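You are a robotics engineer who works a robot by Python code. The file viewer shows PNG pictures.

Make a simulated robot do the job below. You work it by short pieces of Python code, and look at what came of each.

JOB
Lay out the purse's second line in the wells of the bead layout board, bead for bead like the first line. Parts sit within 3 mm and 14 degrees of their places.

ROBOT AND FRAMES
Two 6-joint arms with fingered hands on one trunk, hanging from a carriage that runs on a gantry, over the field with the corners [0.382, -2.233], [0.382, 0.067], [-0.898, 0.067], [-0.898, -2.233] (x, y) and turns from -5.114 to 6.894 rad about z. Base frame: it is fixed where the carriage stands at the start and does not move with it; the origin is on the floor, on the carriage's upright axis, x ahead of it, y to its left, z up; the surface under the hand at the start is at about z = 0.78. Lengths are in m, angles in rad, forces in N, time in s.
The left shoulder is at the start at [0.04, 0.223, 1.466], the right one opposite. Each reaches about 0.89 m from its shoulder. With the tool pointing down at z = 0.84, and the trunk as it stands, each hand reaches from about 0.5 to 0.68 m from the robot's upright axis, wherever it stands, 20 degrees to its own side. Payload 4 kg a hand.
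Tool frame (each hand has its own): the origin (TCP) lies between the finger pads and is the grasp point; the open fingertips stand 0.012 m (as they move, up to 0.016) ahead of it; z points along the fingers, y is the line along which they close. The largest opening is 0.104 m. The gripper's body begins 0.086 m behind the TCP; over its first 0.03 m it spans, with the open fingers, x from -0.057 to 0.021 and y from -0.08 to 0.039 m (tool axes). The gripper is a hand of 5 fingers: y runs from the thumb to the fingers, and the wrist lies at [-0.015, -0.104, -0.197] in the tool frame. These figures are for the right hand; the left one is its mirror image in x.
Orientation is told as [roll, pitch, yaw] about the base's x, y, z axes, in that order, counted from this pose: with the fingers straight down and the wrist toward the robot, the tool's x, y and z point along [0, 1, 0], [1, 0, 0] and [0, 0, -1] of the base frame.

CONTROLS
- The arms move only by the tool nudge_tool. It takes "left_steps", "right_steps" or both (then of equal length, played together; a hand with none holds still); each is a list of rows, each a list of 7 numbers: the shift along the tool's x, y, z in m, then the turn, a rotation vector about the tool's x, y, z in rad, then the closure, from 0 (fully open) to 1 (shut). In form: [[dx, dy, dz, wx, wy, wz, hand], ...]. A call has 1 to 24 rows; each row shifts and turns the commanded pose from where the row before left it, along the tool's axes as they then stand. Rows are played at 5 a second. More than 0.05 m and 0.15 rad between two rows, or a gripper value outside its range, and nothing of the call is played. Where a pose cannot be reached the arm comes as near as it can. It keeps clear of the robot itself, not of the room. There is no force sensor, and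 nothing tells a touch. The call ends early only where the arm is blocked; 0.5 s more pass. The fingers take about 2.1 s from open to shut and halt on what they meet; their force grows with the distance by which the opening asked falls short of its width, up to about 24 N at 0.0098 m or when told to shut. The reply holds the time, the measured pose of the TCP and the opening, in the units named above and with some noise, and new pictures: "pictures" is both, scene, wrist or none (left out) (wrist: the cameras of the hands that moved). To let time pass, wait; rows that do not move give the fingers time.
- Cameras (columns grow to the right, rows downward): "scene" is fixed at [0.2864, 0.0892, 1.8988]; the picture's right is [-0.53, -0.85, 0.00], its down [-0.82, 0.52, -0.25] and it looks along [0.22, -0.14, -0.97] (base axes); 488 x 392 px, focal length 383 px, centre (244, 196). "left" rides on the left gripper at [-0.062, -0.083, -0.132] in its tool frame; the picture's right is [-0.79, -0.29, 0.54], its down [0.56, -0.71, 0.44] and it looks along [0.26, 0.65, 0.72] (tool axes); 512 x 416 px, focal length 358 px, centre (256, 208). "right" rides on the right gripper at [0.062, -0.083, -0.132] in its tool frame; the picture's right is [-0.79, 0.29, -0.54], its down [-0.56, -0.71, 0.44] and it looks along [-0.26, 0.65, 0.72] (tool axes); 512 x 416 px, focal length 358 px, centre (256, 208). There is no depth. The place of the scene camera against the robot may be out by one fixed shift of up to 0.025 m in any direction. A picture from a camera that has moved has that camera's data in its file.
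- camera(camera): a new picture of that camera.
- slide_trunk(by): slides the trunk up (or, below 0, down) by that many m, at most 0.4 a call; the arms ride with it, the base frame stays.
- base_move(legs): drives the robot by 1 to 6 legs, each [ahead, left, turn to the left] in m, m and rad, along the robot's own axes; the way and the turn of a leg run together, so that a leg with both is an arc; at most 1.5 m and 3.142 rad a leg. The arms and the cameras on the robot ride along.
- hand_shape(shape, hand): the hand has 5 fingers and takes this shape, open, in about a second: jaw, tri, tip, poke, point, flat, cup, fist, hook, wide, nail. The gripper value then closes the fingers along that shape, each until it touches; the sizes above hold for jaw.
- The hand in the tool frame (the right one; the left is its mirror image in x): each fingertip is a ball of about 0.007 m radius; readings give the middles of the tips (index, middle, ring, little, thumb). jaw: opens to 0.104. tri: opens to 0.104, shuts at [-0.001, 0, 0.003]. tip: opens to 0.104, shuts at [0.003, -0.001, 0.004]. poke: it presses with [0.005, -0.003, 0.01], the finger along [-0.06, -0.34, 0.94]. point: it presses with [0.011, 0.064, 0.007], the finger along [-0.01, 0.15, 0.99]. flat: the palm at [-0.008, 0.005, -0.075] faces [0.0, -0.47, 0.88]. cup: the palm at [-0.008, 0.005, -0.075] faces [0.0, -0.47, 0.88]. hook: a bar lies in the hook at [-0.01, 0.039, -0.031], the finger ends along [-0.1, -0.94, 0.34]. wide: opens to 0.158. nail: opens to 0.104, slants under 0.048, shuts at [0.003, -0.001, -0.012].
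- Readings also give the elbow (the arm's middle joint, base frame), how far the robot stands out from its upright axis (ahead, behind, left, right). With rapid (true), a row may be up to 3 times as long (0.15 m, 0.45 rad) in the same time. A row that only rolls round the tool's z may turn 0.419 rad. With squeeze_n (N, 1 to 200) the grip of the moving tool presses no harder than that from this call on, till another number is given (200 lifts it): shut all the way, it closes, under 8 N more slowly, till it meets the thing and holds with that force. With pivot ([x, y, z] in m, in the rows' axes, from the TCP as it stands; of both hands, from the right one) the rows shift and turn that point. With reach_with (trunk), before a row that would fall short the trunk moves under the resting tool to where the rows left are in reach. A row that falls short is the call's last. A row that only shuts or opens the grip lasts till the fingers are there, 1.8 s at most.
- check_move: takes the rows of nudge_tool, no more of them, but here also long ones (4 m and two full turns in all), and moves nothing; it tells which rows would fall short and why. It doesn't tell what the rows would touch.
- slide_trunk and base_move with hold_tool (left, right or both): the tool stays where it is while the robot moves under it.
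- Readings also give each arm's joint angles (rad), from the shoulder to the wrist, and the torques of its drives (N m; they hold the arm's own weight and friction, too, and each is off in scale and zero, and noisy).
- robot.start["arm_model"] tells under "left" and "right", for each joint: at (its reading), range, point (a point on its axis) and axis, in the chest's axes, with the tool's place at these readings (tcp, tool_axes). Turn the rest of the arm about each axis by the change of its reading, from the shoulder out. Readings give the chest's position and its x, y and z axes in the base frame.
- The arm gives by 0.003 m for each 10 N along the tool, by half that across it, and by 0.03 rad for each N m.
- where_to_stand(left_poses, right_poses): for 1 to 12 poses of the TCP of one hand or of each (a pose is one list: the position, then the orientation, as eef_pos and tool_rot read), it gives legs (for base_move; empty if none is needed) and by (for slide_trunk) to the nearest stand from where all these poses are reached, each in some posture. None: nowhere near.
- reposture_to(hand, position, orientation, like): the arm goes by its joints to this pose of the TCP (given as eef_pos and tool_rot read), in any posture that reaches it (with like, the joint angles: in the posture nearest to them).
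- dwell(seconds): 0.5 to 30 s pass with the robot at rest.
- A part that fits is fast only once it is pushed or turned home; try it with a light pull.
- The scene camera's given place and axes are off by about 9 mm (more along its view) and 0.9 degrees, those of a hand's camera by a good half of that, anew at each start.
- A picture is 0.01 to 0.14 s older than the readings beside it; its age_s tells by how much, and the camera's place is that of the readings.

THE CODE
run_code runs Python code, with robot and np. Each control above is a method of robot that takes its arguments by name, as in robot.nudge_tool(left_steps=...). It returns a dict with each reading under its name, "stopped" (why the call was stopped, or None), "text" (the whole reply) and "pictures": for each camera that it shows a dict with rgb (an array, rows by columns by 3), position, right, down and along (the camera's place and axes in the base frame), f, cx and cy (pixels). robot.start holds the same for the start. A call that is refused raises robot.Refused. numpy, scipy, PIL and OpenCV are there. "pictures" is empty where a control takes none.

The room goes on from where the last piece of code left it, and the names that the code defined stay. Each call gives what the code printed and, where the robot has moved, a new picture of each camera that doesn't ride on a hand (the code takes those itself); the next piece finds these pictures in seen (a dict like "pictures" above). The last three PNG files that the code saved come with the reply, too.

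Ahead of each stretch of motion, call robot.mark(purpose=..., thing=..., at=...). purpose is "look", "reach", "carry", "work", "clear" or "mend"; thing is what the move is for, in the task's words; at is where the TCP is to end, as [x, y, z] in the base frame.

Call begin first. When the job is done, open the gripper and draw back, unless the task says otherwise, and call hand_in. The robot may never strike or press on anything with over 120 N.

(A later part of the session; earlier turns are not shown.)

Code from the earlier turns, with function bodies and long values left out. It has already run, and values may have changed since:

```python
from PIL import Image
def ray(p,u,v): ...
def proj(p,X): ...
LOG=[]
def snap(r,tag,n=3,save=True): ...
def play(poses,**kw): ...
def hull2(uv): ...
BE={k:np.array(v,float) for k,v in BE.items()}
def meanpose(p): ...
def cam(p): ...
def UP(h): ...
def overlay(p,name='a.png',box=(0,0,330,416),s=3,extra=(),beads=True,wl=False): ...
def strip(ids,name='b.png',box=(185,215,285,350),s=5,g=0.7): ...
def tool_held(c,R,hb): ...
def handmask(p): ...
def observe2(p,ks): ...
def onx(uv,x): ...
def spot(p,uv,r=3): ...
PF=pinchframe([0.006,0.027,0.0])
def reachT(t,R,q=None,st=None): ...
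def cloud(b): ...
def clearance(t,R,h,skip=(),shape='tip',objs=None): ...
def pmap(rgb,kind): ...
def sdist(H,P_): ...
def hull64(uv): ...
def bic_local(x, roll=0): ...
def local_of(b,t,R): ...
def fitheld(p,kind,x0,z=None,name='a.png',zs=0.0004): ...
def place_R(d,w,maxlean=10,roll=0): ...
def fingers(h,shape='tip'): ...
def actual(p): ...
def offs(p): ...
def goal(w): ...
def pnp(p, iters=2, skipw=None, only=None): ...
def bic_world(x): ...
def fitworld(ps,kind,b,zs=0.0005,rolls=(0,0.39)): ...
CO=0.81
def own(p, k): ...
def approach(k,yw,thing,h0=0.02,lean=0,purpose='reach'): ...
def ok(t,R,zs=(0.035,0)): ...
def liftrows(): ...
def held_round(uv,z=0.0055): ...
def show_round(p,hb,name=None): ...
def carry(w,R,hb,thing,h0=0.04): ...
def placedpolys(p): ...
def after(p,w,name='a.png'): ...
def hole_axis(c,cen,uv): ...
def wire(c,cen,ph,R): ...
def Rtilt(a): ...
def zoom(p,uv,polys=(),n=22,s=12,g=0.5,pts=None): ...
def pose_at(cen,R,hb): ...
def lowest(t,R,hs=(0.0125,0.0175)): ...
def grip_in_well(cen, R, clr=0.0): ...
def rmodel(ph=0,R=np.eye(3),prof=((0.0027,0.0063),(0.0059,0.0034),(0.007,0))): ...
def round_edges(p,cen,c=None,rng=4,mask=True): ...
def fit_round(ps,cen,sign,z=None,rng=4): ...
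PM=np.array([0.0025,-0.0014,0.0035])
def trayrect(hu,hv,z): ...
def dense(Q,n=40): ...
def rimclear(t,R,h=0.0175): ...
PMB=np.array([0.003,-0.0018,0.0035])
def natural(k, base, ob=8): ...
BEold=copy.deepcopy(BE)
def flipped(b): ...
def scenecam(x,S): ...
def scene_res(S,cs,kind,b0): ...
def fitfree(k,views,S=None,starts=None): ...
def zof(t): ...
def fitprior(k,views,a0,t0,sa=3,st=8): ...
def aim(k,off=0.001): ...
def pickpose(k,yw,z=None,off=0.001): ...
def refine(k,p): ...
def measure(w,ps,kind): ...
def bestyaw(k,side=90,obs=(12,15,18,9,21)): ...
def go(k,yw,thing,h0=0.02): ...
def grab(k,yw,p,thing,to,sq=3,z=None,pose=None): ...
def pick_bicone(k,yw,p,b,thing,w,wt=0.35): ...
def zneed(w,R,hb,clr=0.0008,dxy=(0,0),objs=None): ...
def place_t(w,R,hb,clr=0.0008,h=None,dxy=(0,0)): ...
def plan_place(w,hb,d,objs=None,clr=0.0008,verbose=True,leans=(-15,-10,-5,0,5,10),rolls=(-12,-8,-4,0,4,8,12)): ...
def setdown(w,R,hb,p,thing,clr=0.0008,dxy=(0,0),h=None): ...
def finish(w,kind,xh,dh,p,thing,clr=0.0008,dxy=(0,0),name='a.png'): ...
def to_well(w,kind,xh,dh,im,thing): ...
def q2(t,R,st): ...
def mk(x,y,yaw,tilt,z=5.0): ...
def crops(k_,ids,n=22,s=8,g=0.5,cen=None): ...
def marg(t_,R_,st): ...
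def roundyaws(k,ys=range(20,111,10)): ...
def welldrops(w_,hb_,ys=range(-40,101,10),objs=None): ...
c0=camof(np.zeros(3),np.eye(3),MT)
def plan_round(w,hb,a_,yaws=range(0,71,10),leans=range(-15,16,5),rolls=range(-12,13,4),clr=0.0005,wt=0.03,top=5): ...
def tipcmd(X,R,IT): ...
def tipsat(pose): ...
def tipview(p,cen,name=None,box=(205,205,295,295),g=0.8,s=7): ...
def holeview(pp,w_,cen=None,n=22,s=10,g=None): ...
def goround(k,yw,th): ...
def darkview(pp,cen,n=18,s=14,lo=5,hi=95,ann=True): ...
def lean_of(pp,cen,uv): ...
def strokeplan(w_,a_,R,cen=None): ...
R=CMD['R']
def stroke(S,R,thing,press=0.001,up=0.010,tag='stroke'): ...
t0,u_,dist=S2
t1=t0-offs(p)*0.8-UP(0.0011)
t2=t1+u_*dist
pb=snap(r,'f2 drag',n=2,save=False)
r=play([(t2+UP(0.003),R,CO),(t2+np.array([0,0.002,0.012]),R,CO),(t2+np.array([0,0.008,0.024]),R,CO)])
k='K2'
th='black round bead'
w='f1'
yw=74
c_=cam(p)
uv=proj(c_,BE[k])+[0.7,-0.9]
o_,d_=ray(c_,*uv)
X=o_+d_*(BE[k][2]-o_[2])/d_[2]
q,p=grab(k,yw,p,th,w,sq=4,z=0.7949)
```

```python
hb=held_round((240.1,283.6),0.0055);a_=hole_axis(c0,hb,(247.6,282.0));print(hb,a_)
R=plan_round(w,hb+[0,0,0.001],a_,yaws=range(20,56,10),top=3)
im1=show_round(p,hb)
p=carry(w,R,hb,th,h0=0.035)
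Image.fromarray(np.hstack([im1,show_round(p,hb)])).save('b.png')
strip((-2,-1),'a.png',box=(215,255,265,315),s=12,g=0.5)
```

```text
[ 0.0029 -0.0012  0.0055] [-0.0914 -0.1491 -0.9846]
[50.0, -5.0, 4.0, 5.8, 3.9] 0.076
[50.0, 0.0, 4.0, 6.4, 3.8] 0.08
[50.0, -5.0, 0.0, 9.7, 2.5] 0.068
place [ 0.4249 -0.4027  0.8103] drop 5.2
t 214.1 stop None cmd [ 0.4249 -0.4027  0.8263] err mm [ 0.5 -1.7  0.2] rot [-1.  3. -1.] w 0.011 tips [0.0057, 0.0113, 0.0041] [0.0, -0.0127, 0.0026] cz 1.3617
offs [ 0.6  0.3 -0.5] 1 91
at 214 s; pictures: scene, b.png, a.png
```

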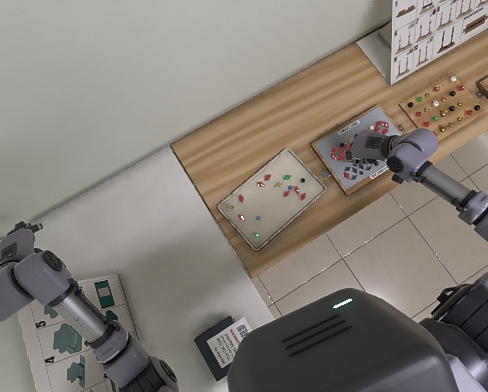

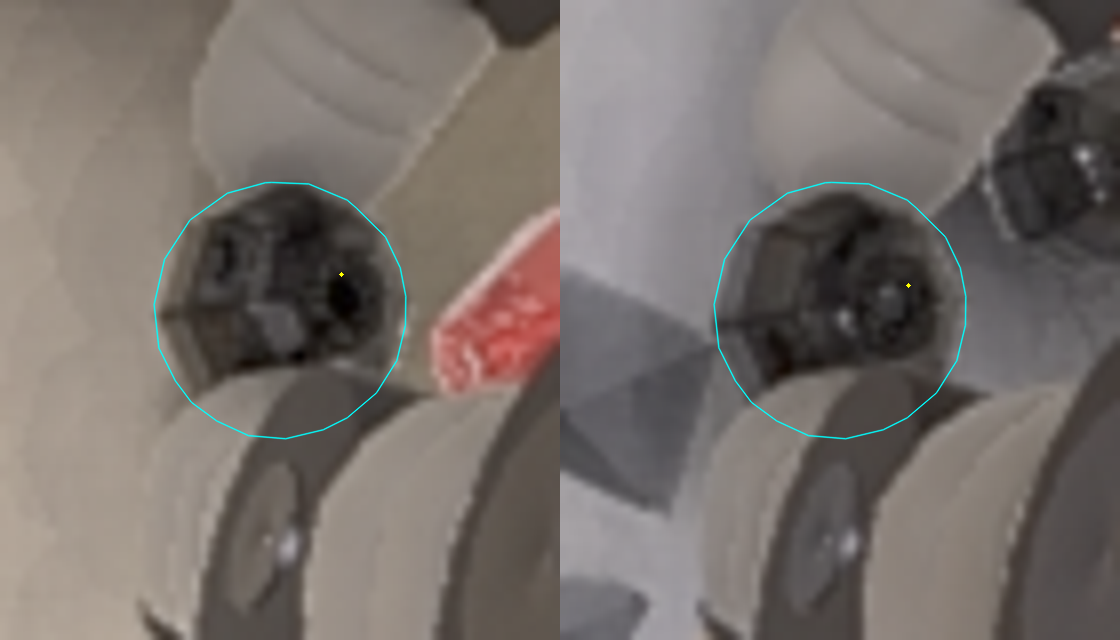

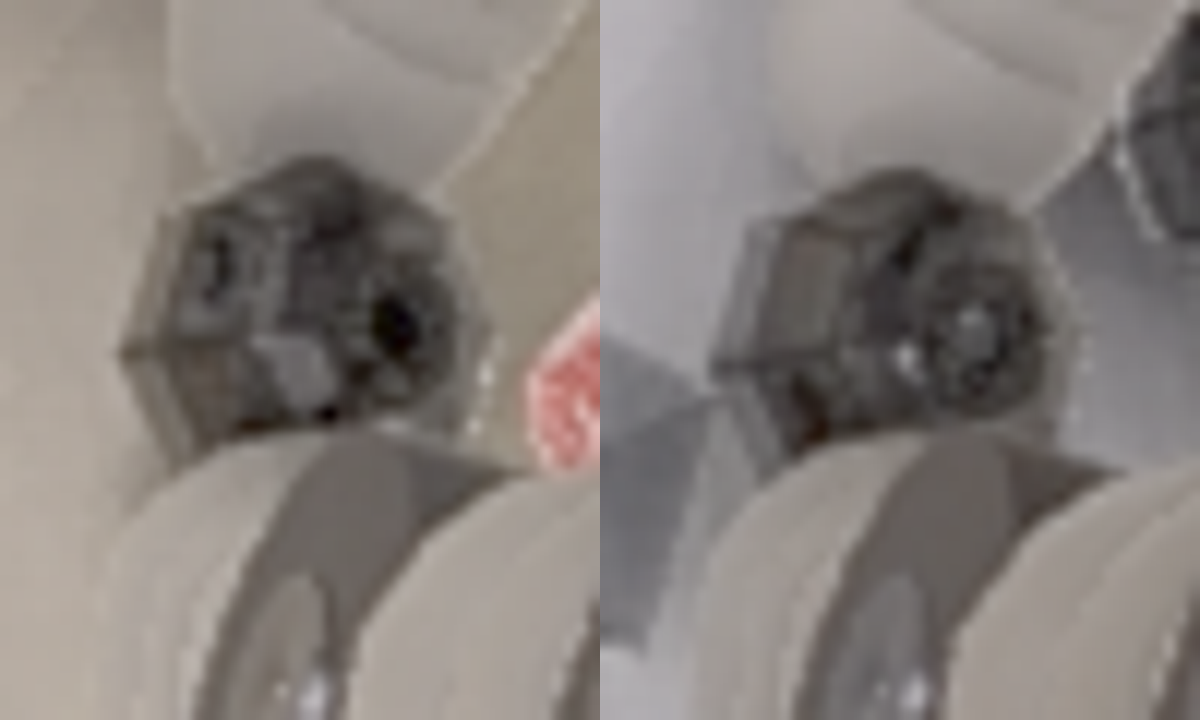

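```python
hb=held_round((239.4,284.3),0.0062);a_=hole_axis(c0,hb,(246.6,282.9));aw=R@a_;tl=np.degrees(np.arccos(aw[2]));print(hb,aw,tl)
dxy=aw[:2]/np.linalg.norm(aw[:2])*tl*0.00006
p=setdown(w,R,hb,p,th,clr=0.0004,dxy=tuple(dxy))
p=snap(p['r'],'f1 after12',n=12,save=False);pnp(p)
Image.fromarray(np.hstack([darkview(p,goal('f1'),s=12,ann=False),darkview(p,goal('f1'),s=12),overlay(p,None,wl=True,extra=placedpolys(p),box=(110,170,326,386),s=2)])).save('b.png')
```

```text
[ 0.0028 -0.0013  0.0062] [-0.1096 -0.0573  0.9923] 7.104831619312107
set [ 0.4241 -0.4029  0.8103] drop 4.1
t 215.2 stop None cmd [ 0.4241 -0.4029  0.8103] err mm [ 0.7 -1.1  1. ] rot [-1.  5.  0.] w 0.011 tips [0.0057, 0.0113, 0.0041] [0.0, -0.0127, 0.0026] cz 1.3616
t 217.5 stop None cmd [ 0.4241 -0.4029  0.8403] err mm [ 0.2  0.1 -0.4] rot [1. 2. 0.] w 0.0208 tips [0.0072, 0.0159, 0.0043] [-0.0003, -0.0181, 0.0027] cz 1.3616
origin 185 277 s 12
origin 185 277 s 12
at 217 s; pictures: scene, b.png
```

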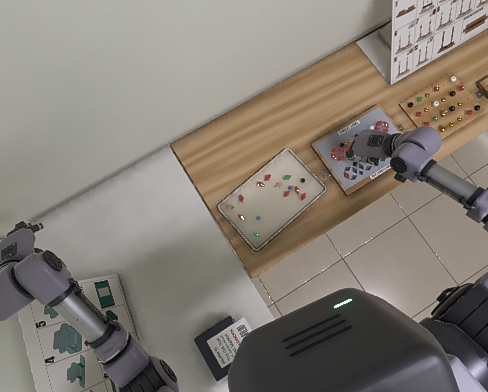

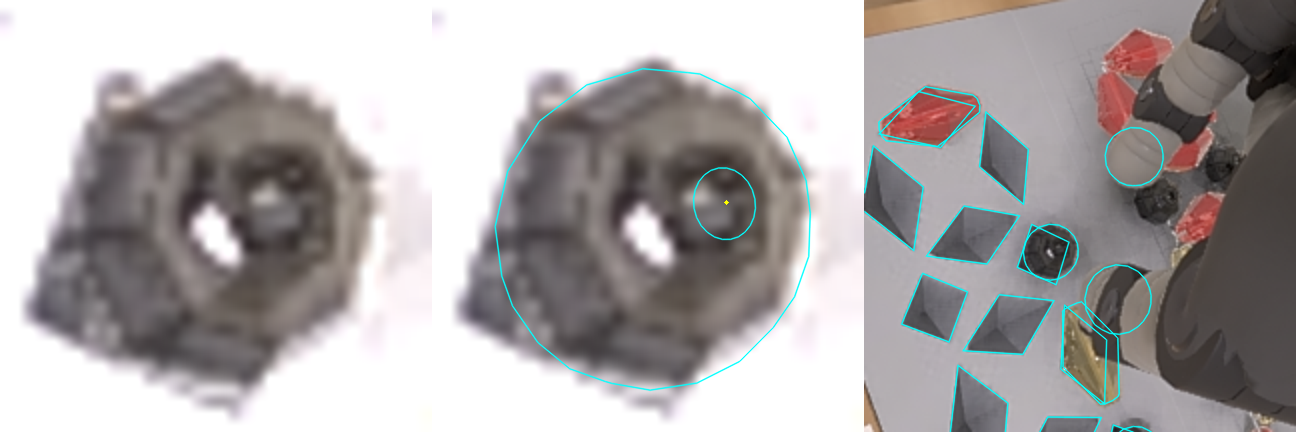

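```python
k='R9';th='red bicone bead';w='F3'
yw=bestyaw(k,90);print(yw)
p,b=go(k,yw,th)
```

```text
R9 [(np.float64(-1.2), np.float64(3.2), 'ok'), (np.float64(-4.2), np.float64(3.4), 'ok'), (np.float64(-7.2), np.float64(3.7), 'ok'), (np.float64(1.8), np.float64(2.9), 'ok'), (np.float64(-10.2), np.float64(2.9), 'ok')]
-1.2
t 219.8 stop None cmd [ 0.4559 -0.1772  0.8206] err mm [ 1.6 -1.4  1.1] rot [-4. -0.  2.] w 0.0208 tips [0.0072, 0.0159, 0.0043] [-0.0003, -0.0181, 0.0027] cz 1.3617
offs [ 1.3 -0.1  0.6] n 2 own None None clear (np.float64(3.2), 'G3')
refine [0.1 1.1 0. ] 1.1 free [-0.   0.7  0. ] [-85.4  16.1] 4.1
at 220 s; pictures: scene, b.png
```

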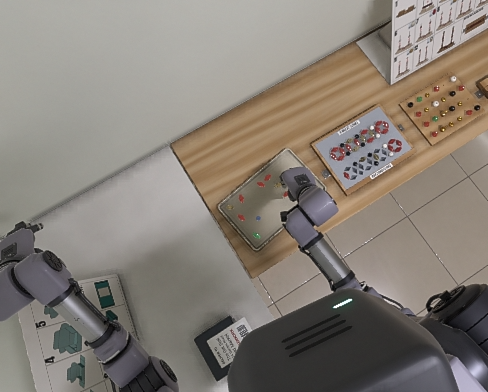

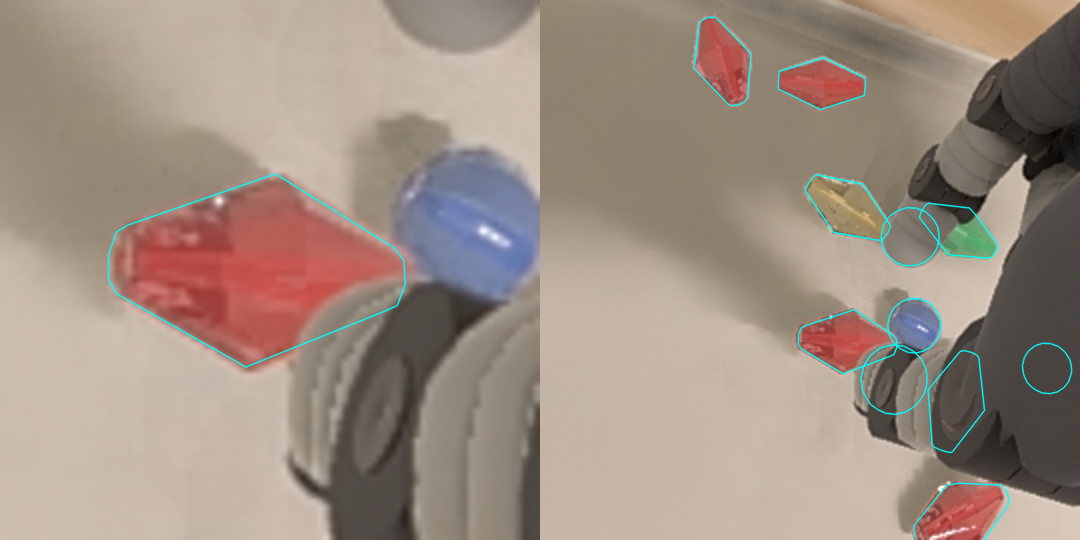

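```python
xh,dh,im=pick_bicone(k,yw,p,b,th,w,wt=0.5)
print(np.degrees(xh[3:]))
if abs(np.degrees(xh[4]))>20 or not(-160<np.degrees(xh[3])<-138):xh,dh=mk(xh[0]*1000,xh[1]*1000,-148.5,-2)
p,xh,dh=to_well(w,'R',xh,dh,im,th)
```

```text
t 220.8 stop None cmd [ 0.4549 -0.1765  0.7963] err mm [-0.5 -0.5  0.1] rot [-5.  0.  4.] w 0.0208 tips [0.0072, 0.0159, 0.0043] [-0.0003, -0.0181, 0.0027] cz 1.3616
elbow 7.9 7.39
t 222.1 stop None cmd [ 0.4549 -0.1765  0.7963] err mm [-0.4 -0.3  0.3] rot [-4. -0.  4.] w 0.0107 tips [0.0061, 0.0119, 0.0041] [-0.0004, -0.0128, 0.0021] cz 1.3616
t 223.1 stop None cmd [ 0.4549 -0.1765  0.8143] err mm [ 1.5 -1.5  0.8] rot [-4. -0.  4.] w 0.0106 tips [0.0061, 0.0119, 0.0041] [-0.0004, -0.0128, 0.0021] cz 1.3616
before [ 3.7 -0.6  4.7] [-155.6   -2.3]
held [ 3.4 -1.3  5. ] [-148.7    1.1   -6.6] cost 3.8
[-148.6738    1.1316   -6.6209]
drop,yaw,lean,roll,dyaw,tilt [8.7, -18.7, 0.0, 12.0, 0.0, -3.0]
place [ 0.4226 -0.4897  0.8129] drop 8.7
t 226.4 stop None cmd [ 0.4226 -0.4897  0.8289] err mm [-1.6  0.1 -1.1] rot [0. 4. 4.] w 0.0106 tips [0.0061, 0.0119, 0.0041] [-0.0004, -0.0128, 0.0021] cz 1.3616
offs [-0.7 -0.3 -1. ] 0 55
held [ 3.7 -1.7  5. ] [-146.5    0.3   13.3] cost 6.8
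at 226 s; pictures: scene, b.png
```

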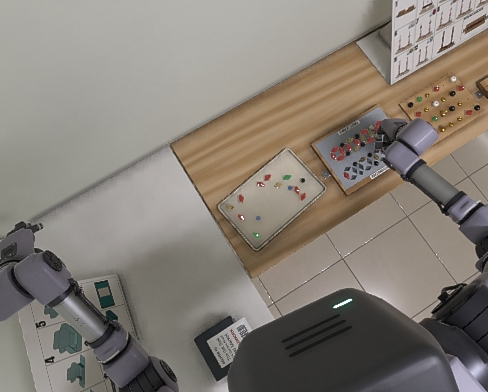

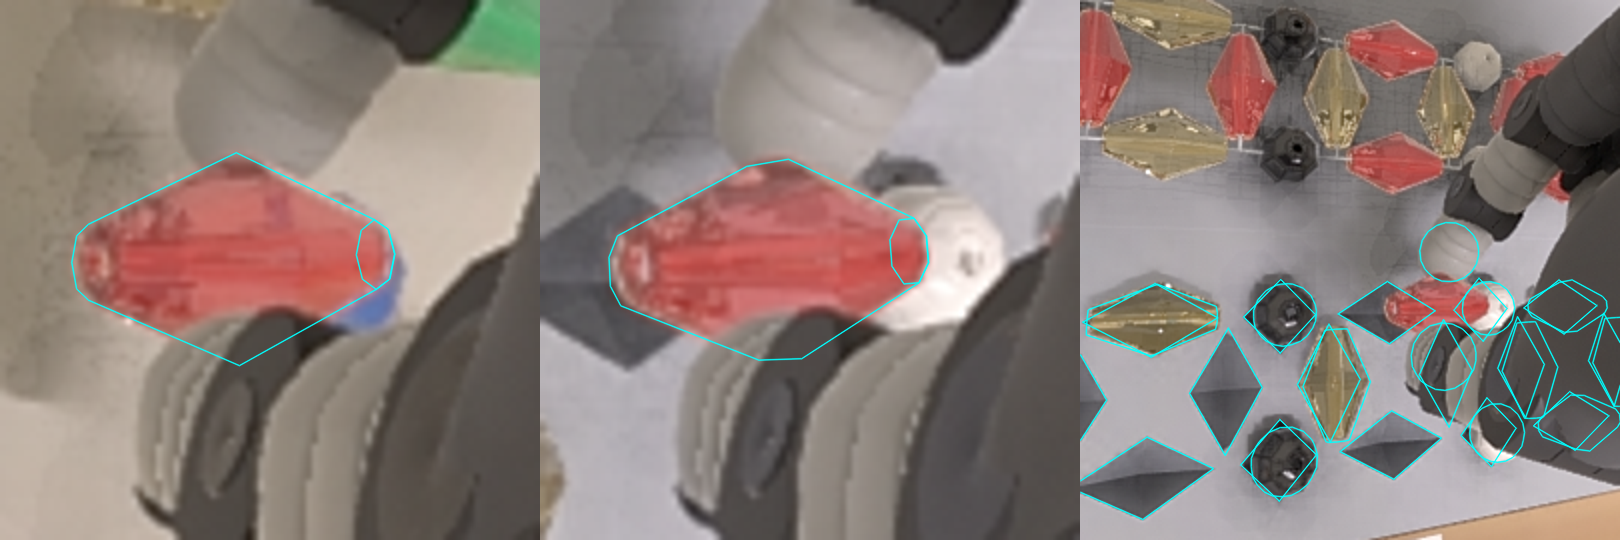

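```python
xh,dh=mk(3.6,-1.5,-147.8,0.5)
p=finish(w,'R',xh,dh,p,th)
```

```text
drop,yaw,lean,roll,dyaw,tilt [8.6, -19.4, -5.0, 12.0, 0.0, 1.0]
set [ 0.4234 -0.4893  0.8139] drop 8.6
t 227.2 stop None cmd [ 0.4234 -0.4893  0.8139] err mm [ 0.1 -0.5 -1.3] rot [7. 4. 2.] w 0.0106 tips [0.0061, 0.0119, 0.0041] [-0.0004, -0.0128, 0.0021] cz 1.3617
t 229.5 stop None cmd [ 0.4234 -0.4893  0.8439] err mm [-0.6  0.1 -0.8] rot [6. 2. 2.] w 0.0178 tips [0.0072, 0.0162, 0.0043] [0.0004, -0.0172, 0.0031] cz 1.3616
F3 off mm [-0.1  0.6  0. ] yaw -0.7 tilt -5.0 angle 5.1 cost 7.1
at 230 s; pictures: scene, a.png
```

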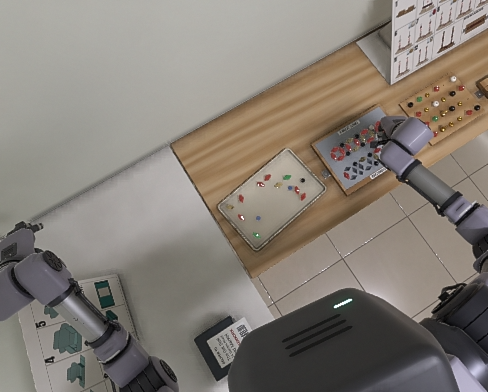

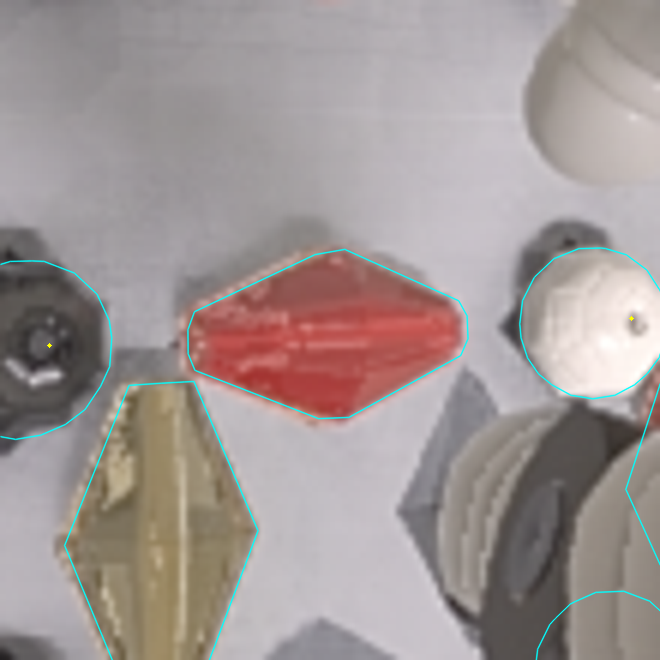

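```python
for k_ in('R12','R11','G3','R4','R3','R1','R6','G1'):
    ax=np.degrees(BE[k_][3]);o=[]
    for side in(90,-90):
        for ob in(0,6,12,18,24):
            y_=ax+side-ob
            if -40<y_<135:
                c_=clearance(*pickpose(k_,y_),0.0175,[k_]);o.append((round(y_),ob,float(c_[0]),c_[1],float(rimclear(*pickpose(k_,y_))),ok(*pickpose(k_,y_))[:2]))
    print(k_,o)
i=[i for i,pp in enumerate(LOG) if pp['tag']=='R9 lift'][-1];pnp(LOG[i])
Image.fromarray(overlay(LOG[i],None,box=(100,150,400,416),s=3)).save('b.png')
```

```text
R12 [(81, 0, 0.1, 'B2', 36.7, 'ok'), (75, 6, -1.7, 'B2', 35.6, 'ok'), (69, 12, -3.5, 'B2', 33.5, 'ok'), (63, 18, -5.4, 'B2', 31.5, 'ok'), (57, 24, -6.3, 'B2', 29.7, 'ok')]
R11 [(29, 0, -6.6, 'R12', 2.4, 'ok'), (23, 6, -5.8, 'R12', 2.0, 'ok'), (17, 12, -6.1, 'R12', 1.8, 'ok'), (11, 18, -6.6, 'R12', 1.7, 'ok'), (5, 24, -6.0, 'R12', 1.8, 'ok')]
G3 [(-13, 0, 10.8, 'R4', 39.9, 'ok'), (-19, 6, 11.4, 'V1', 41.1, 'ok'), (-25, 12, 9.5, 'V1', 42.5, 'ok'), (-31, 18, 7.5, 'V1', 44.1, 'ok'), (-37, 24, 5.6, 'V1', 45.9, 'ok')]
R4 [(8, 0, 4.8, 'G3', 2.4, 'ok'), (2, 6, 5.1, 'G3', 2.5, 'ok'), (-4, 12, 6.3, 'G3', 2.9, 'ok'), (-10, 18, 7.7, 'G3', 3.5, 'ok'), (-16, 24, 5.8, 'R3', 4.4, 'ok')]
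R3 [(123, 0, -3.2, 'R4', 17.4, 'ok'), (117, 6, -4.0, 'R4', 19.4, 'ok'), (111, 12, -4.2, 'R4', 21.3, 'ok'), (105, 18, -4.3, 'R4', 23.1, 'ok'), (99, 24, -3.7, 'R4', 23.8, 'ok')]
R1 [(74, 0, 12.6, 'G1', 9.8, 'ok'), (68, 6, 14.4, 'G1', 7.8, 'ok'), (62, 12, 16.3, 'G1', 6.0, 'ok'), (56, 18, 18.3, 'G1', 4.4, 'ok'), (50, 24, 20.4, 'G1', 3.2, 'ok')]
R6 [(108, 0, 25.1, 'R1', 2.6, 'ok'), (102, 6, 23.3, 'B1', 2.3, 'ok'), (96, 12, 21.2, 'B1', 2.4, 'ok'), (90, 18, 19.3, 'B1', 2.5, 'ok'), (84, 24, 17.7, 'B1', 3.0, 'ok')]
G1 [(130, 12, 12.5, 'R1', -0.9, 'ok'), (124, 18, 10.8, 'R1', -1.6, 'ok'), (118, 24, 9.6, 'R1', -2.2, 'ok'), (-38, 0, 17.7, 'R1', 0.5, 'ro')]
at 230 s; pictures: scene, b.png
```

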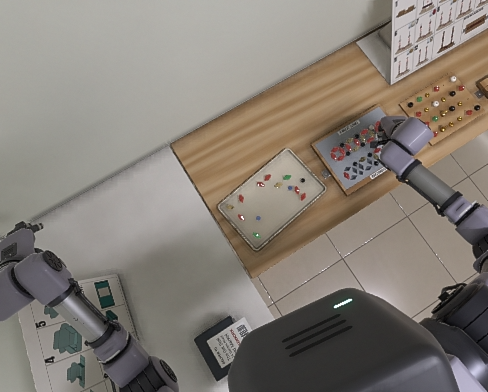

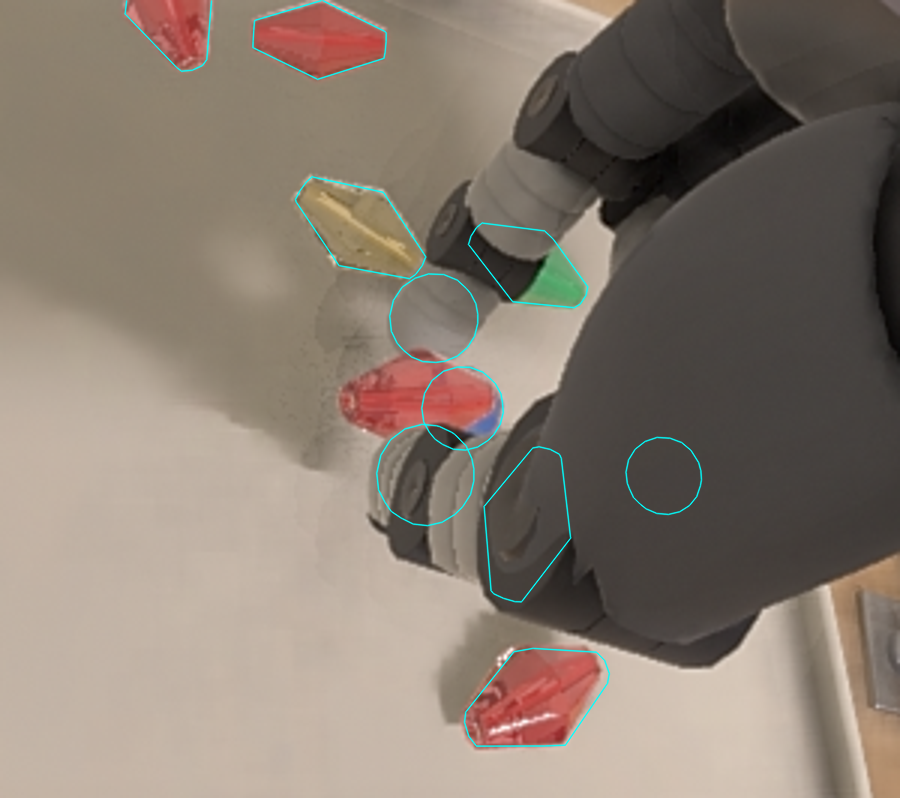

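```python
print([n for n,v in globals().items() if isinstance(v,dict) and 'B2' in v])
for i,pp in enumerate(LOG[:48]):
    try:
        c_=cam(pp);uv=proj(c_,BE['B2']);dist=(BE['B2']-c_['position'])@c_['along']
        if 30<uv[0]<480 and 30<uv[1]<390 and 0<dist<0.3:print(i,pp['tag'],uv.round(),round(dist,3))
    except Exception as e:pass
ih=[i for i,pp in enumerate(LOG) if pp['tag']=='R9 hover'][-1];print(ih)
for i in(ih+1,ih+2):pnp(LOG[i])
Image.fromarray(crops('B2',[ih,ih+1,70,47],n=24,s=9,g=0.9)).save('b.png')
```

```text
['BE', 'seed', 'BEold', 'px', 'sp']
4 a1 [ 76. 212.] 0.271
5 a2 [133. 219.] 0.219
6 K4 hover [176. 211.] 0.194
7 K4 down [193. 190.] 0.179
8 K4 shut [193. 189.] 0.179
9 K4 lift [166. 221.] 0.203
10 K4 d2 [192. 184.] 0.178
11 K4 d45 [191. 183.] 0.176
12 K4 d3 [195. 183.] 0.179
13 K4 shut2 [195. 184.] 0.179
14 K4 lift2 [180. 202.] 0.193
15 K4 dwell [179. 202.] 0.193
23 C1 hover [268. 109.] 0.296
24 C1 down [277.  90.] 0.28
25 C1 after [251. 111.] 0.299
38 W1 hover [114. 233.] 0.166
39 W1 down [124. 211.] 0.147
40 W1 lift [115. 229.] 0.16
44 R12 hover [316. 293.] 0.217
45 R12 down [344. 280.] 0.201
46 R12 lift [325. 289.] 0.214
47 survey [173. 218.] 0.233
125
at 230 s; pictures: b.png
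```

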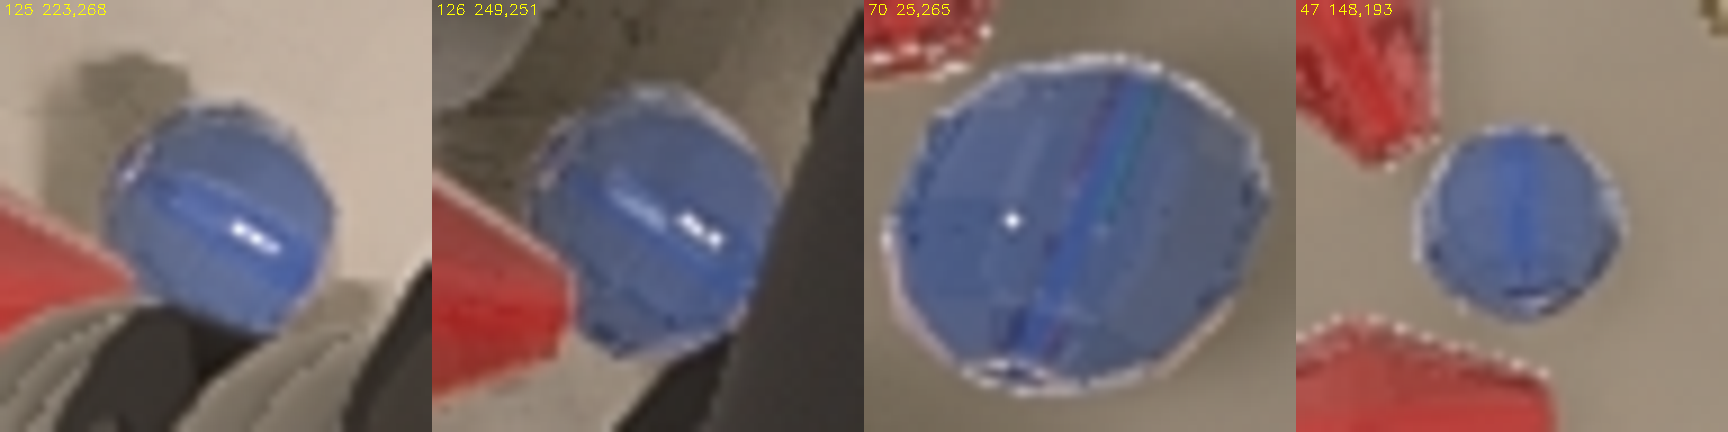

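```python
print(BEold['B2'],BE['B2'],BEold.get('K4'))
obs=[(ih,(223,268),(130,160),(300,270)),(ih+1,(249,251),(118,168),(313,275)),(70,(25,265),(151,372),(281,70)),(47,(148,193),(234,300),(224,130))]
N_=[]
for i,o,a1,a2 in obs:
    c_=cam(LOG[i]);d1=ray(c_,*(np.array(o)+np.array(a1)/9))[1];d2=ray(c_,*(np.array(o)+np.array(a2)/9))[1];n_=np.cross(d1,d2);N_.append(n_/np.linalg.norm(n_))
U_,S_,Vt=np.linalg.svd(np.array(N_));axB=Vt[-1]*np.sign(Vt[-1][2]);print(S_,axB,np.degrees(np.arctan2(axB[1],axB[0])),np.degrees(np.arcsin(axB[2])))
for i in(38,39):
    c_=cam(LOG[i]);print(proj(c_,BEold['B2']))
Image.fromarray(np.hstack([crops('B2',[39],n=40,s=6,g=0.9),crops('B2',[6],n=40,s=6,g=0.9),crops('B2',[47],n=40,s=6,g=0.9)])).save('b.png')
```

```text
[ 0.4599 -0.2078  0.7911] [ 0.4648 -0.1936  0.791 ] [ 0.4564 -0.2389  0.7909]
[1.9501 0.4394 0.0641] [-0.2733 -0.9578  0.0889] -105.92769809909848 5.101386939329019
[112.3363 263.7302]
[123.1934 244.542 ]
at 230 s; pictures: b.png
```

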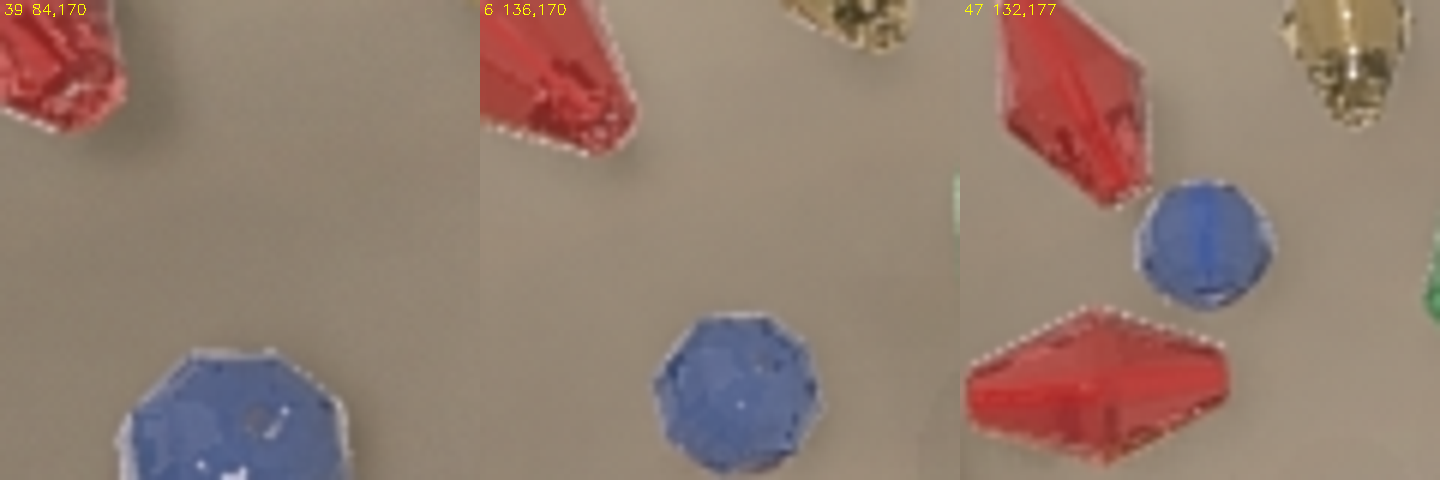

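```python
print(PMB,PM,np.degrees(np.arctan2(PF[1,0],PF[0,0])))
k='R12'
for y_ in(90,93,96,99):print(y_,clearance(*pickpose(k,y_),0.0175,[k]),rimclear(*pickpose(k,y_)),ok(*pickpose(k,y_)))
xm,dm=mk(3,-1.5,-186,-2)
for w_ in('F1','N1','N3'):print(w_);plan_place(w_,xm[:3],dm);plan_place(w_,xh[:3],dh)
```

```text
[ 0.003  -0.0018  0.0035] [ 0.0025 -0.0014  0.0035] -12.528807709151511
90 (np.float64(3.0), 'B2') 35.2 ok
93 (np.float64(3.9), 'B2') 34.9 ok
96 (np.float64(4.9), 'B2') 34.6 ok
99 (np.float64(5.7), 'B2') 34.4 ok
F1
drop,yaw,lean,roll,dyaw,tilt [4.1, 18.5, 0.0, 0.0, 0.0, -2.0]
drop,yaw,lean,roll,dyaw,tilt [8.4, -17.6, -5.0, 8.0, 2.0, 3.0]
N1
drop,yaw,lean,roll,dyaw,tilt [7.2, 18.0, -5.0, -8.0, 0.0, 0.0]
drop,yaw,lean,roll,dyaw,tilt [4.1, -19.7, 0.0, 0.0, 0.0, 0.0]
N3
drop,yaw,lean,roll,dyaw,tilt [7.0, 16.0, -5.0, -8.0, -2.0, 0.0]
drop,yaw,lean,roll,dyaw,tilt [4.1, -19.7, 0.0, 0.0, 0.0, 0.0]
at 230 s; pictures: scene
```

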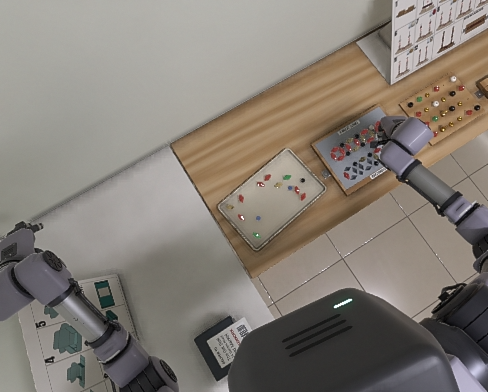

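```python
k='R12';w='F1';yw=94
p,b=go(k,yw,th)
```

```text
t 233.6 stop None cmd [ 0.4509 -0.2055  0.8206] err mm [-1.1 -0.3  0.6] rot [1. 1. 4.] w 0.0178 tips [0.0072, 0.0162, 0.0043] [0.0004, -0.0172, 0.0031] cz 1.3616
offs [-1.1  0.7  0.2] n 4 own None None clear (np.float64(4.2), 'B2')
refine [-0.5 -0.   0. ] 1.7 free [-0.5 -0.   0. ] [-7.4  9.9] 4.5
at 234 s; pictures: scene, b.png
```

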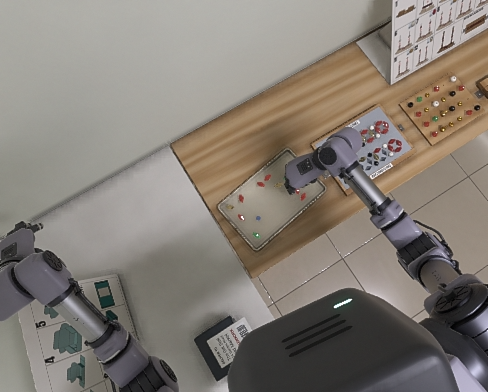

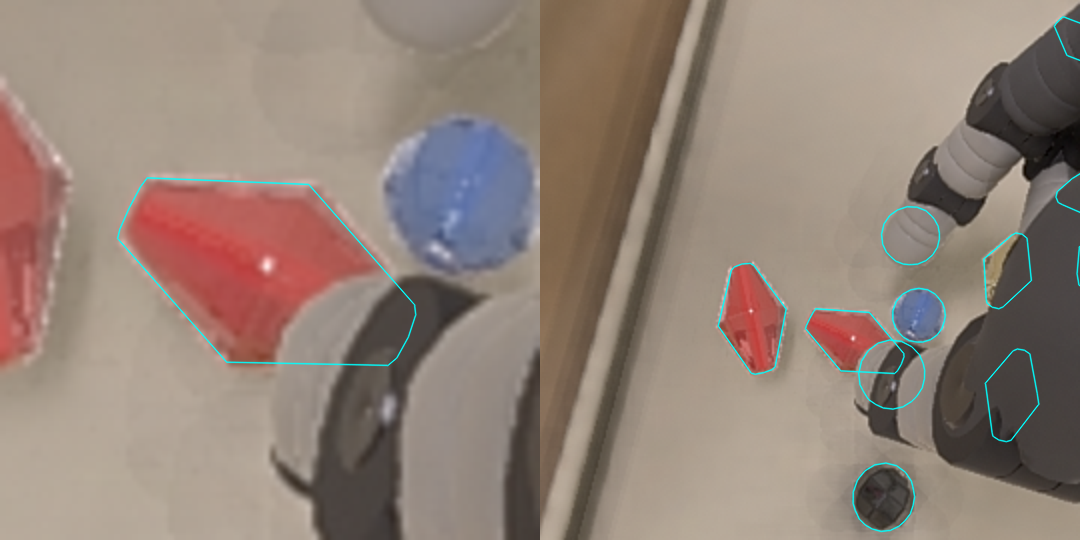

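```python
pK=snap(p['r'],'R12 hover16',n=16,save=False);pnp(pK)
vs=[pK]
for i in(47,70,71,77,78):
    c_=cam(LOG[i]);uv=proj(c_,BE['R12'][:3]);print(i,uv.round())
    if 45<uv[0]<465 and 45<uv[1]<370 and not handmask(LOG[i])[int(uv[1]),int(uv[0])]:vs.append(LOG[i])
print(len(vs))
for tl_ in(0,0.17,0.37):
    b0=BE['R12'].copy();b0[4]=tl_;x,cost=fitworld(vs,'R',b0);print(x[:3],np.degrees(x[3:]),cost)
Image.fromarray(np.hstack([darkview(pK,BE['K4'],n=22,s=12,ann=False),darkview(pK,BE['K4'],n=22,s=12),darkview(LOG[47],BE['K4'],n=22,s=12,ann=False)])).save('b.png')
Image.fromarray(np.hstack([zoom(pp,proj(cam(pp),x[:3]),[hull2(proj(cam(pp),bic_world(x)))],n=36,s=6,g=0.8) for pp in vs])).save('a.png')
```

```text
47 [155. 242.]
70 [-11. 329.]
71 [-12. 318.]
77 [276. 287.]
78 [304. 273.]
2
[ 0.4474 -0.2079  0.7923] [-12.8369  20.2081   0.655 ] 15.576022860155108
[ 0.4474 -0.2079  0.7923] [-12.837   20.2084   0.6543] 15.576106757537675
[ 0.4474 -0.2079  0.7923] [-12.8369  20.2082  45.654 ] 15.576022850590936
origin 209 356 s 12
origin 209 356 s 12
origin 173 263 s 12
at 234 s; pictures: b.png, a.png
```

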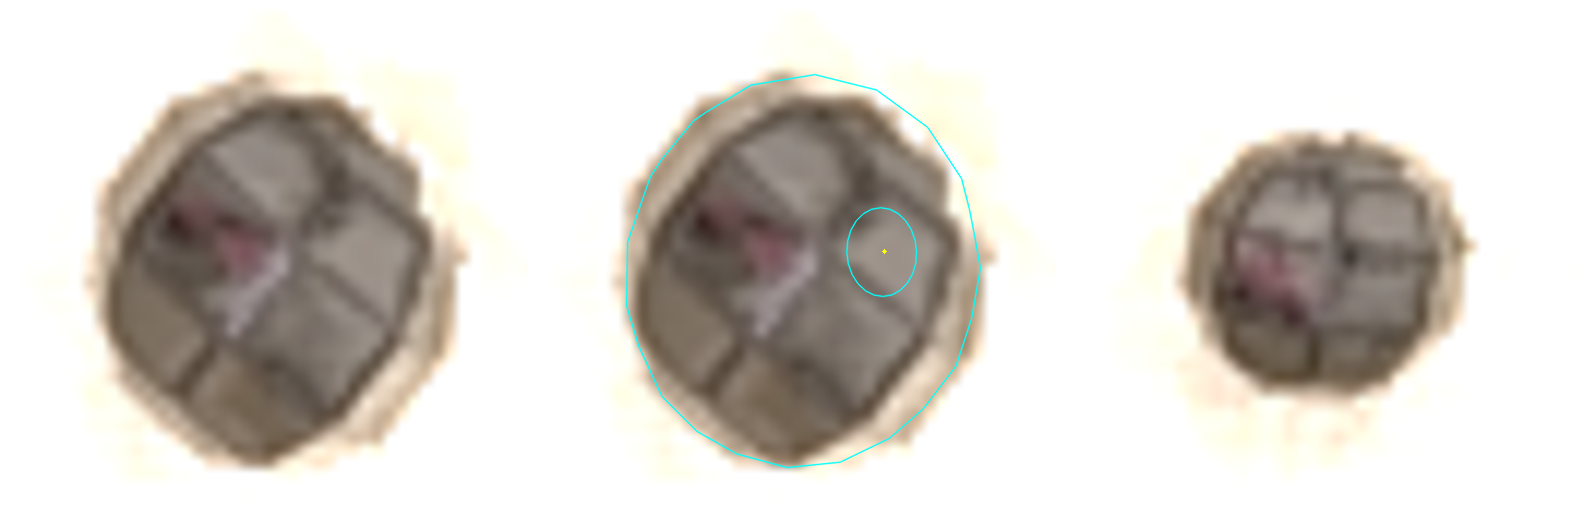

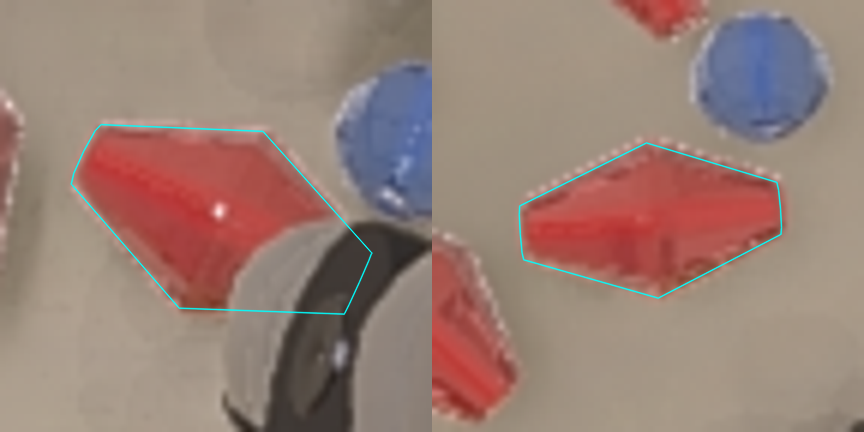

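```python
BE[k]=np.r_[x[:2],0.7922,np.radians(-11.5),np.radians(20)]
q,p=grab(k,yw,p,th,w)
x0=local_of(BE[k],*meanpose(q))
if np.cos(x0[3])>0:x0[3]-=np.pi;x0[4]*=-1
print('before',(x0[:3]*1000).round(1),np.degrees(x0[3:]).round(1))
xh,dh,cost,im=fitheld(p,'R',x0,z=0.005,name=None)
strip((-3,-2,-1),'a.png',box=(200,240,290,330),s=6)
Image.fromarray(im).save('b.png')
```

```text
t 234.5 stop None cmd [ 0.451  -0.2061  0.7965] err mm [-1.7 -0.8  0.5] rot [1. 1. 4.] w 0.018 tips [0.0066, 0.0159, 0.0043] [0.0004, -0.0172, 0.0031] cz 1.3617
elbow 6.53 6.58
t 235.6 stop None cmd [ 0.451  -0.2061  0.7965] err mm [-1.8 -1.1  0.8] rot [0. 1. 4.] w 0.0059 tips [0.006, 0.0099, 0.0059] [-0.0006, -0.0135, 0.0027] cz 1.3617
t 236.6 stop None cmd [ 0.451  -0.2061  0.8145] err mm [-0.9 -1.5 -1.2] rot [0. 1. 4.] w 0.0069 tips [0.0061, 0.0112, 0.005] [-0.0005, -0.0141, 0.0026] cz 1.3616
before [ 2.6 -1.1  4.8] [176.9  20.1]
held [ 2.1 -1.8  5. ] [175.9  23.1   4.8] cost 6.7
at 237 s; pictures: scene, a.png, b.png
```

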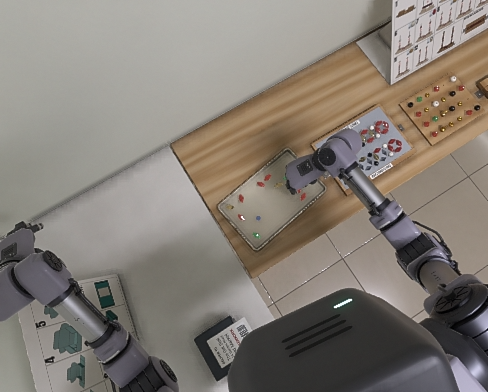

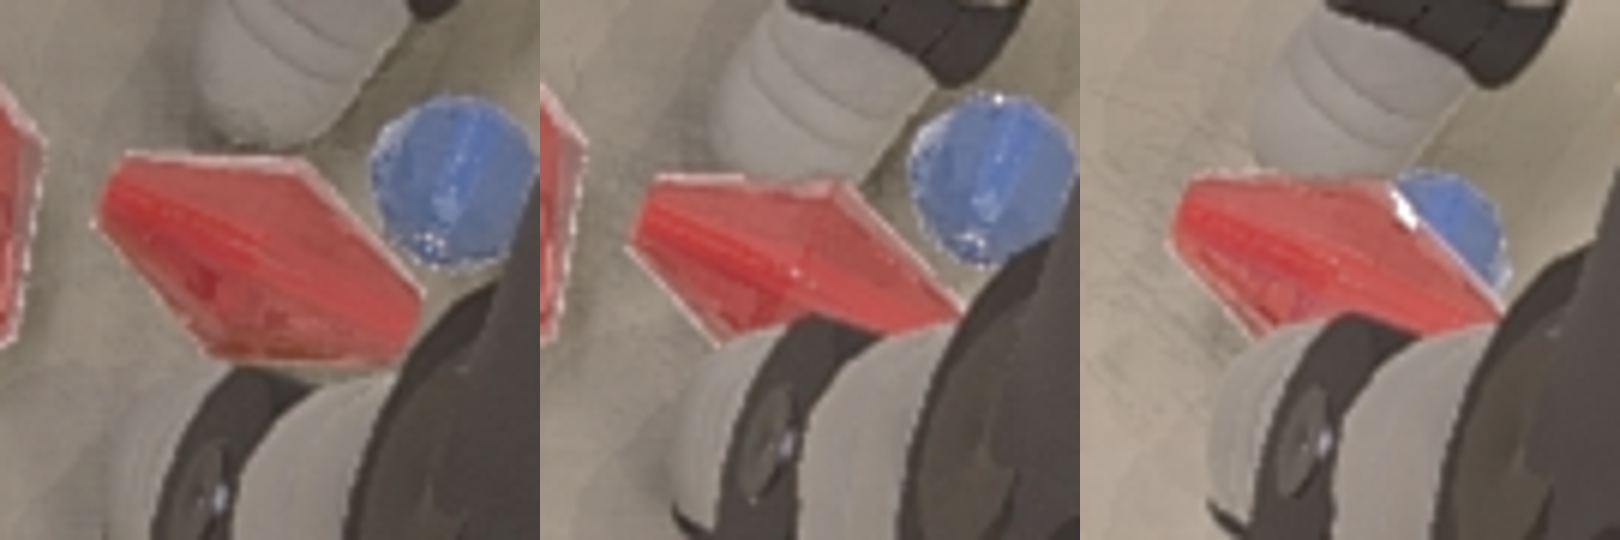

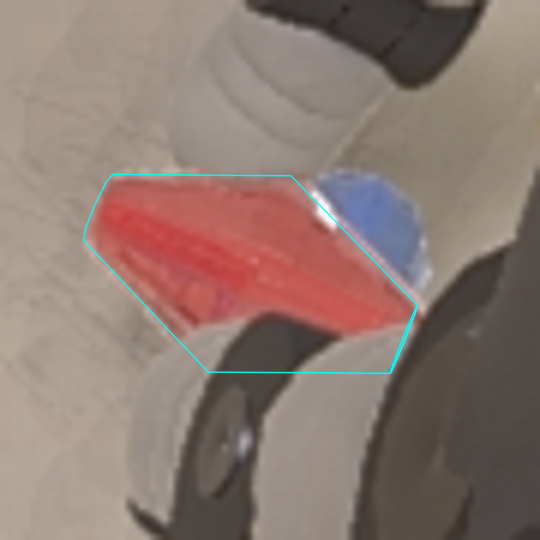

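```python
xh,dh=mk(2.1,-1.8,175.9,21.5)
plan_place.__defaults__=(None,0.0008,True,(-18,-15,-10,-5,0,5,10,15,20,25),(-12,-8,-4,0,4,8,12))
R,drop=plan_place(w,xh[:3],dh);print(ok(place_t(w,R,xh[:3])[0],R))
p,xh2,dh2=to_well(w,'R',xh,dh,im,th)
```

```text
drop,yaw,lean,roll,dyaw,tilt [4.9, 15.5, 15.0, 0.0, 0.0, 7.0]
ok
drop,yaw,lean,roll,dyaw,tilt [4.9, 15.5, 15.0, 0.0, 0.0, 7.0]
place [ 0.4246 -0.3769  0.8085] drop 4.9
t 239.3 stop None cmd [ 0.4246 -0.3769  0.8245] err mm [-2.  -0.6 -0.2] rot [4. 0. 3.] w 0.0069 tips [0.0061, 0.0112, 0.005] [-0.0005, -0.0141, 0.0026] cz 1.3616
offs [-0.8 -0.  -0.7] 2 36
held [ 1.9 -1.8  5. ] [177.9  23.6   4.4] cost 11.2
at 239 s; pictures: scene, b.png
```

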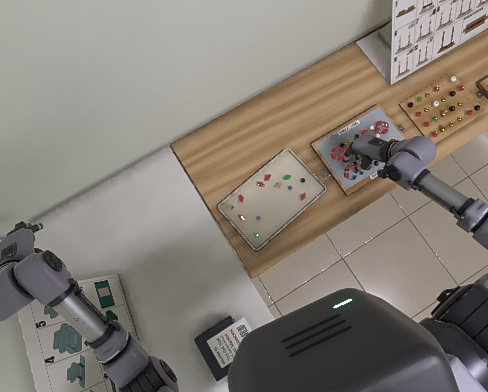

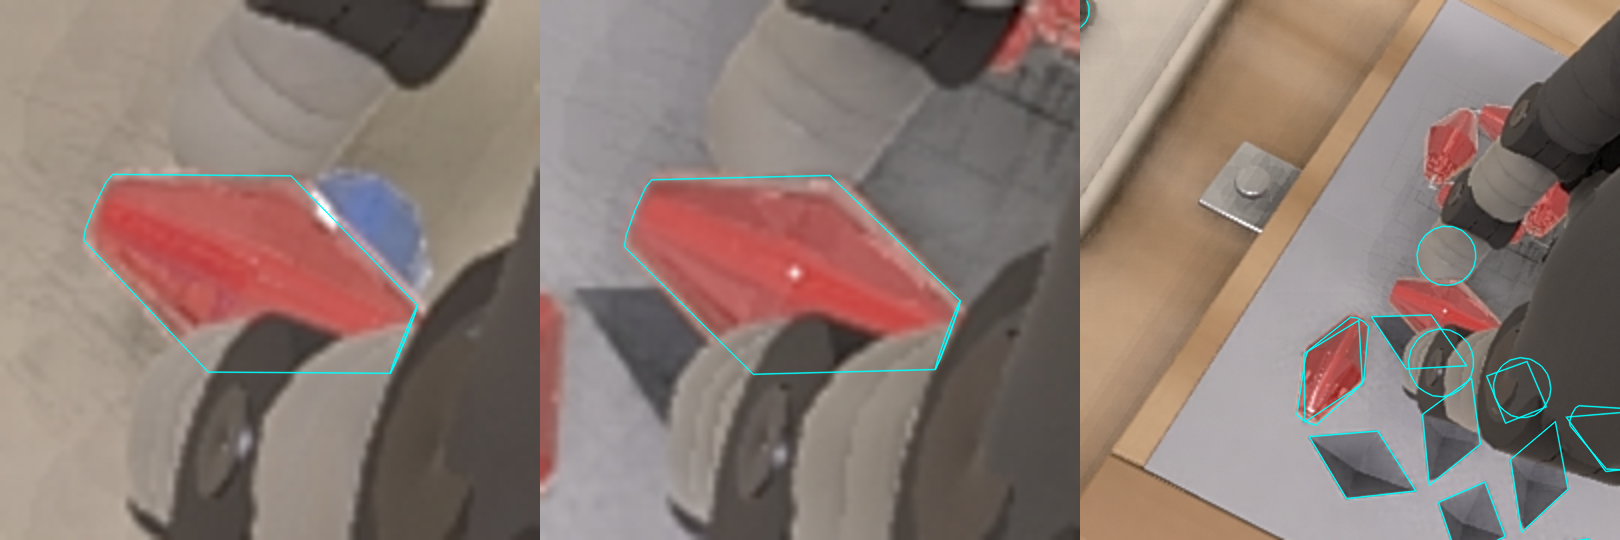

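```python
xh,dh=mk(2.0,-1.8,176.8,22.5)
p=finish(w,'R',xh,dh,p,th)
```

```text
drop,yaw,lean,roll,dyaw,tilt [4.8, 14.6, 15.0, 0.0, 0.0, 8.0]
set [ 0.4252 -0.3768  0.8091] drop 4.8
t 240.3 stop None cmd [ 0.4252 -0.3768  0.8091] err mm [-0.7 -1.5 -0.8] rot [5. 3. 6.] w 0.0069 tips [0.0061, 0.0112, 0.005] [-0.0005, -0.0141, 0.0026] cz 1.3616
t 242.6 stop None cmd [ 0.4252 -0.3768  0.8391] err mm [ 0.6 -0.9 -0.8] rot [5. 3. 6.] w 0.019 tips [0.0073, 0.0164, 0.0034] [0.0003, -0.018, 0.0031] cz 1.3616
F1 off mm [-0.3  0.2  0. ] yaw -0.4 tilt -0.7 angle 0.8 cost 4.1
at 243 s; pictures: scene, a.png
```

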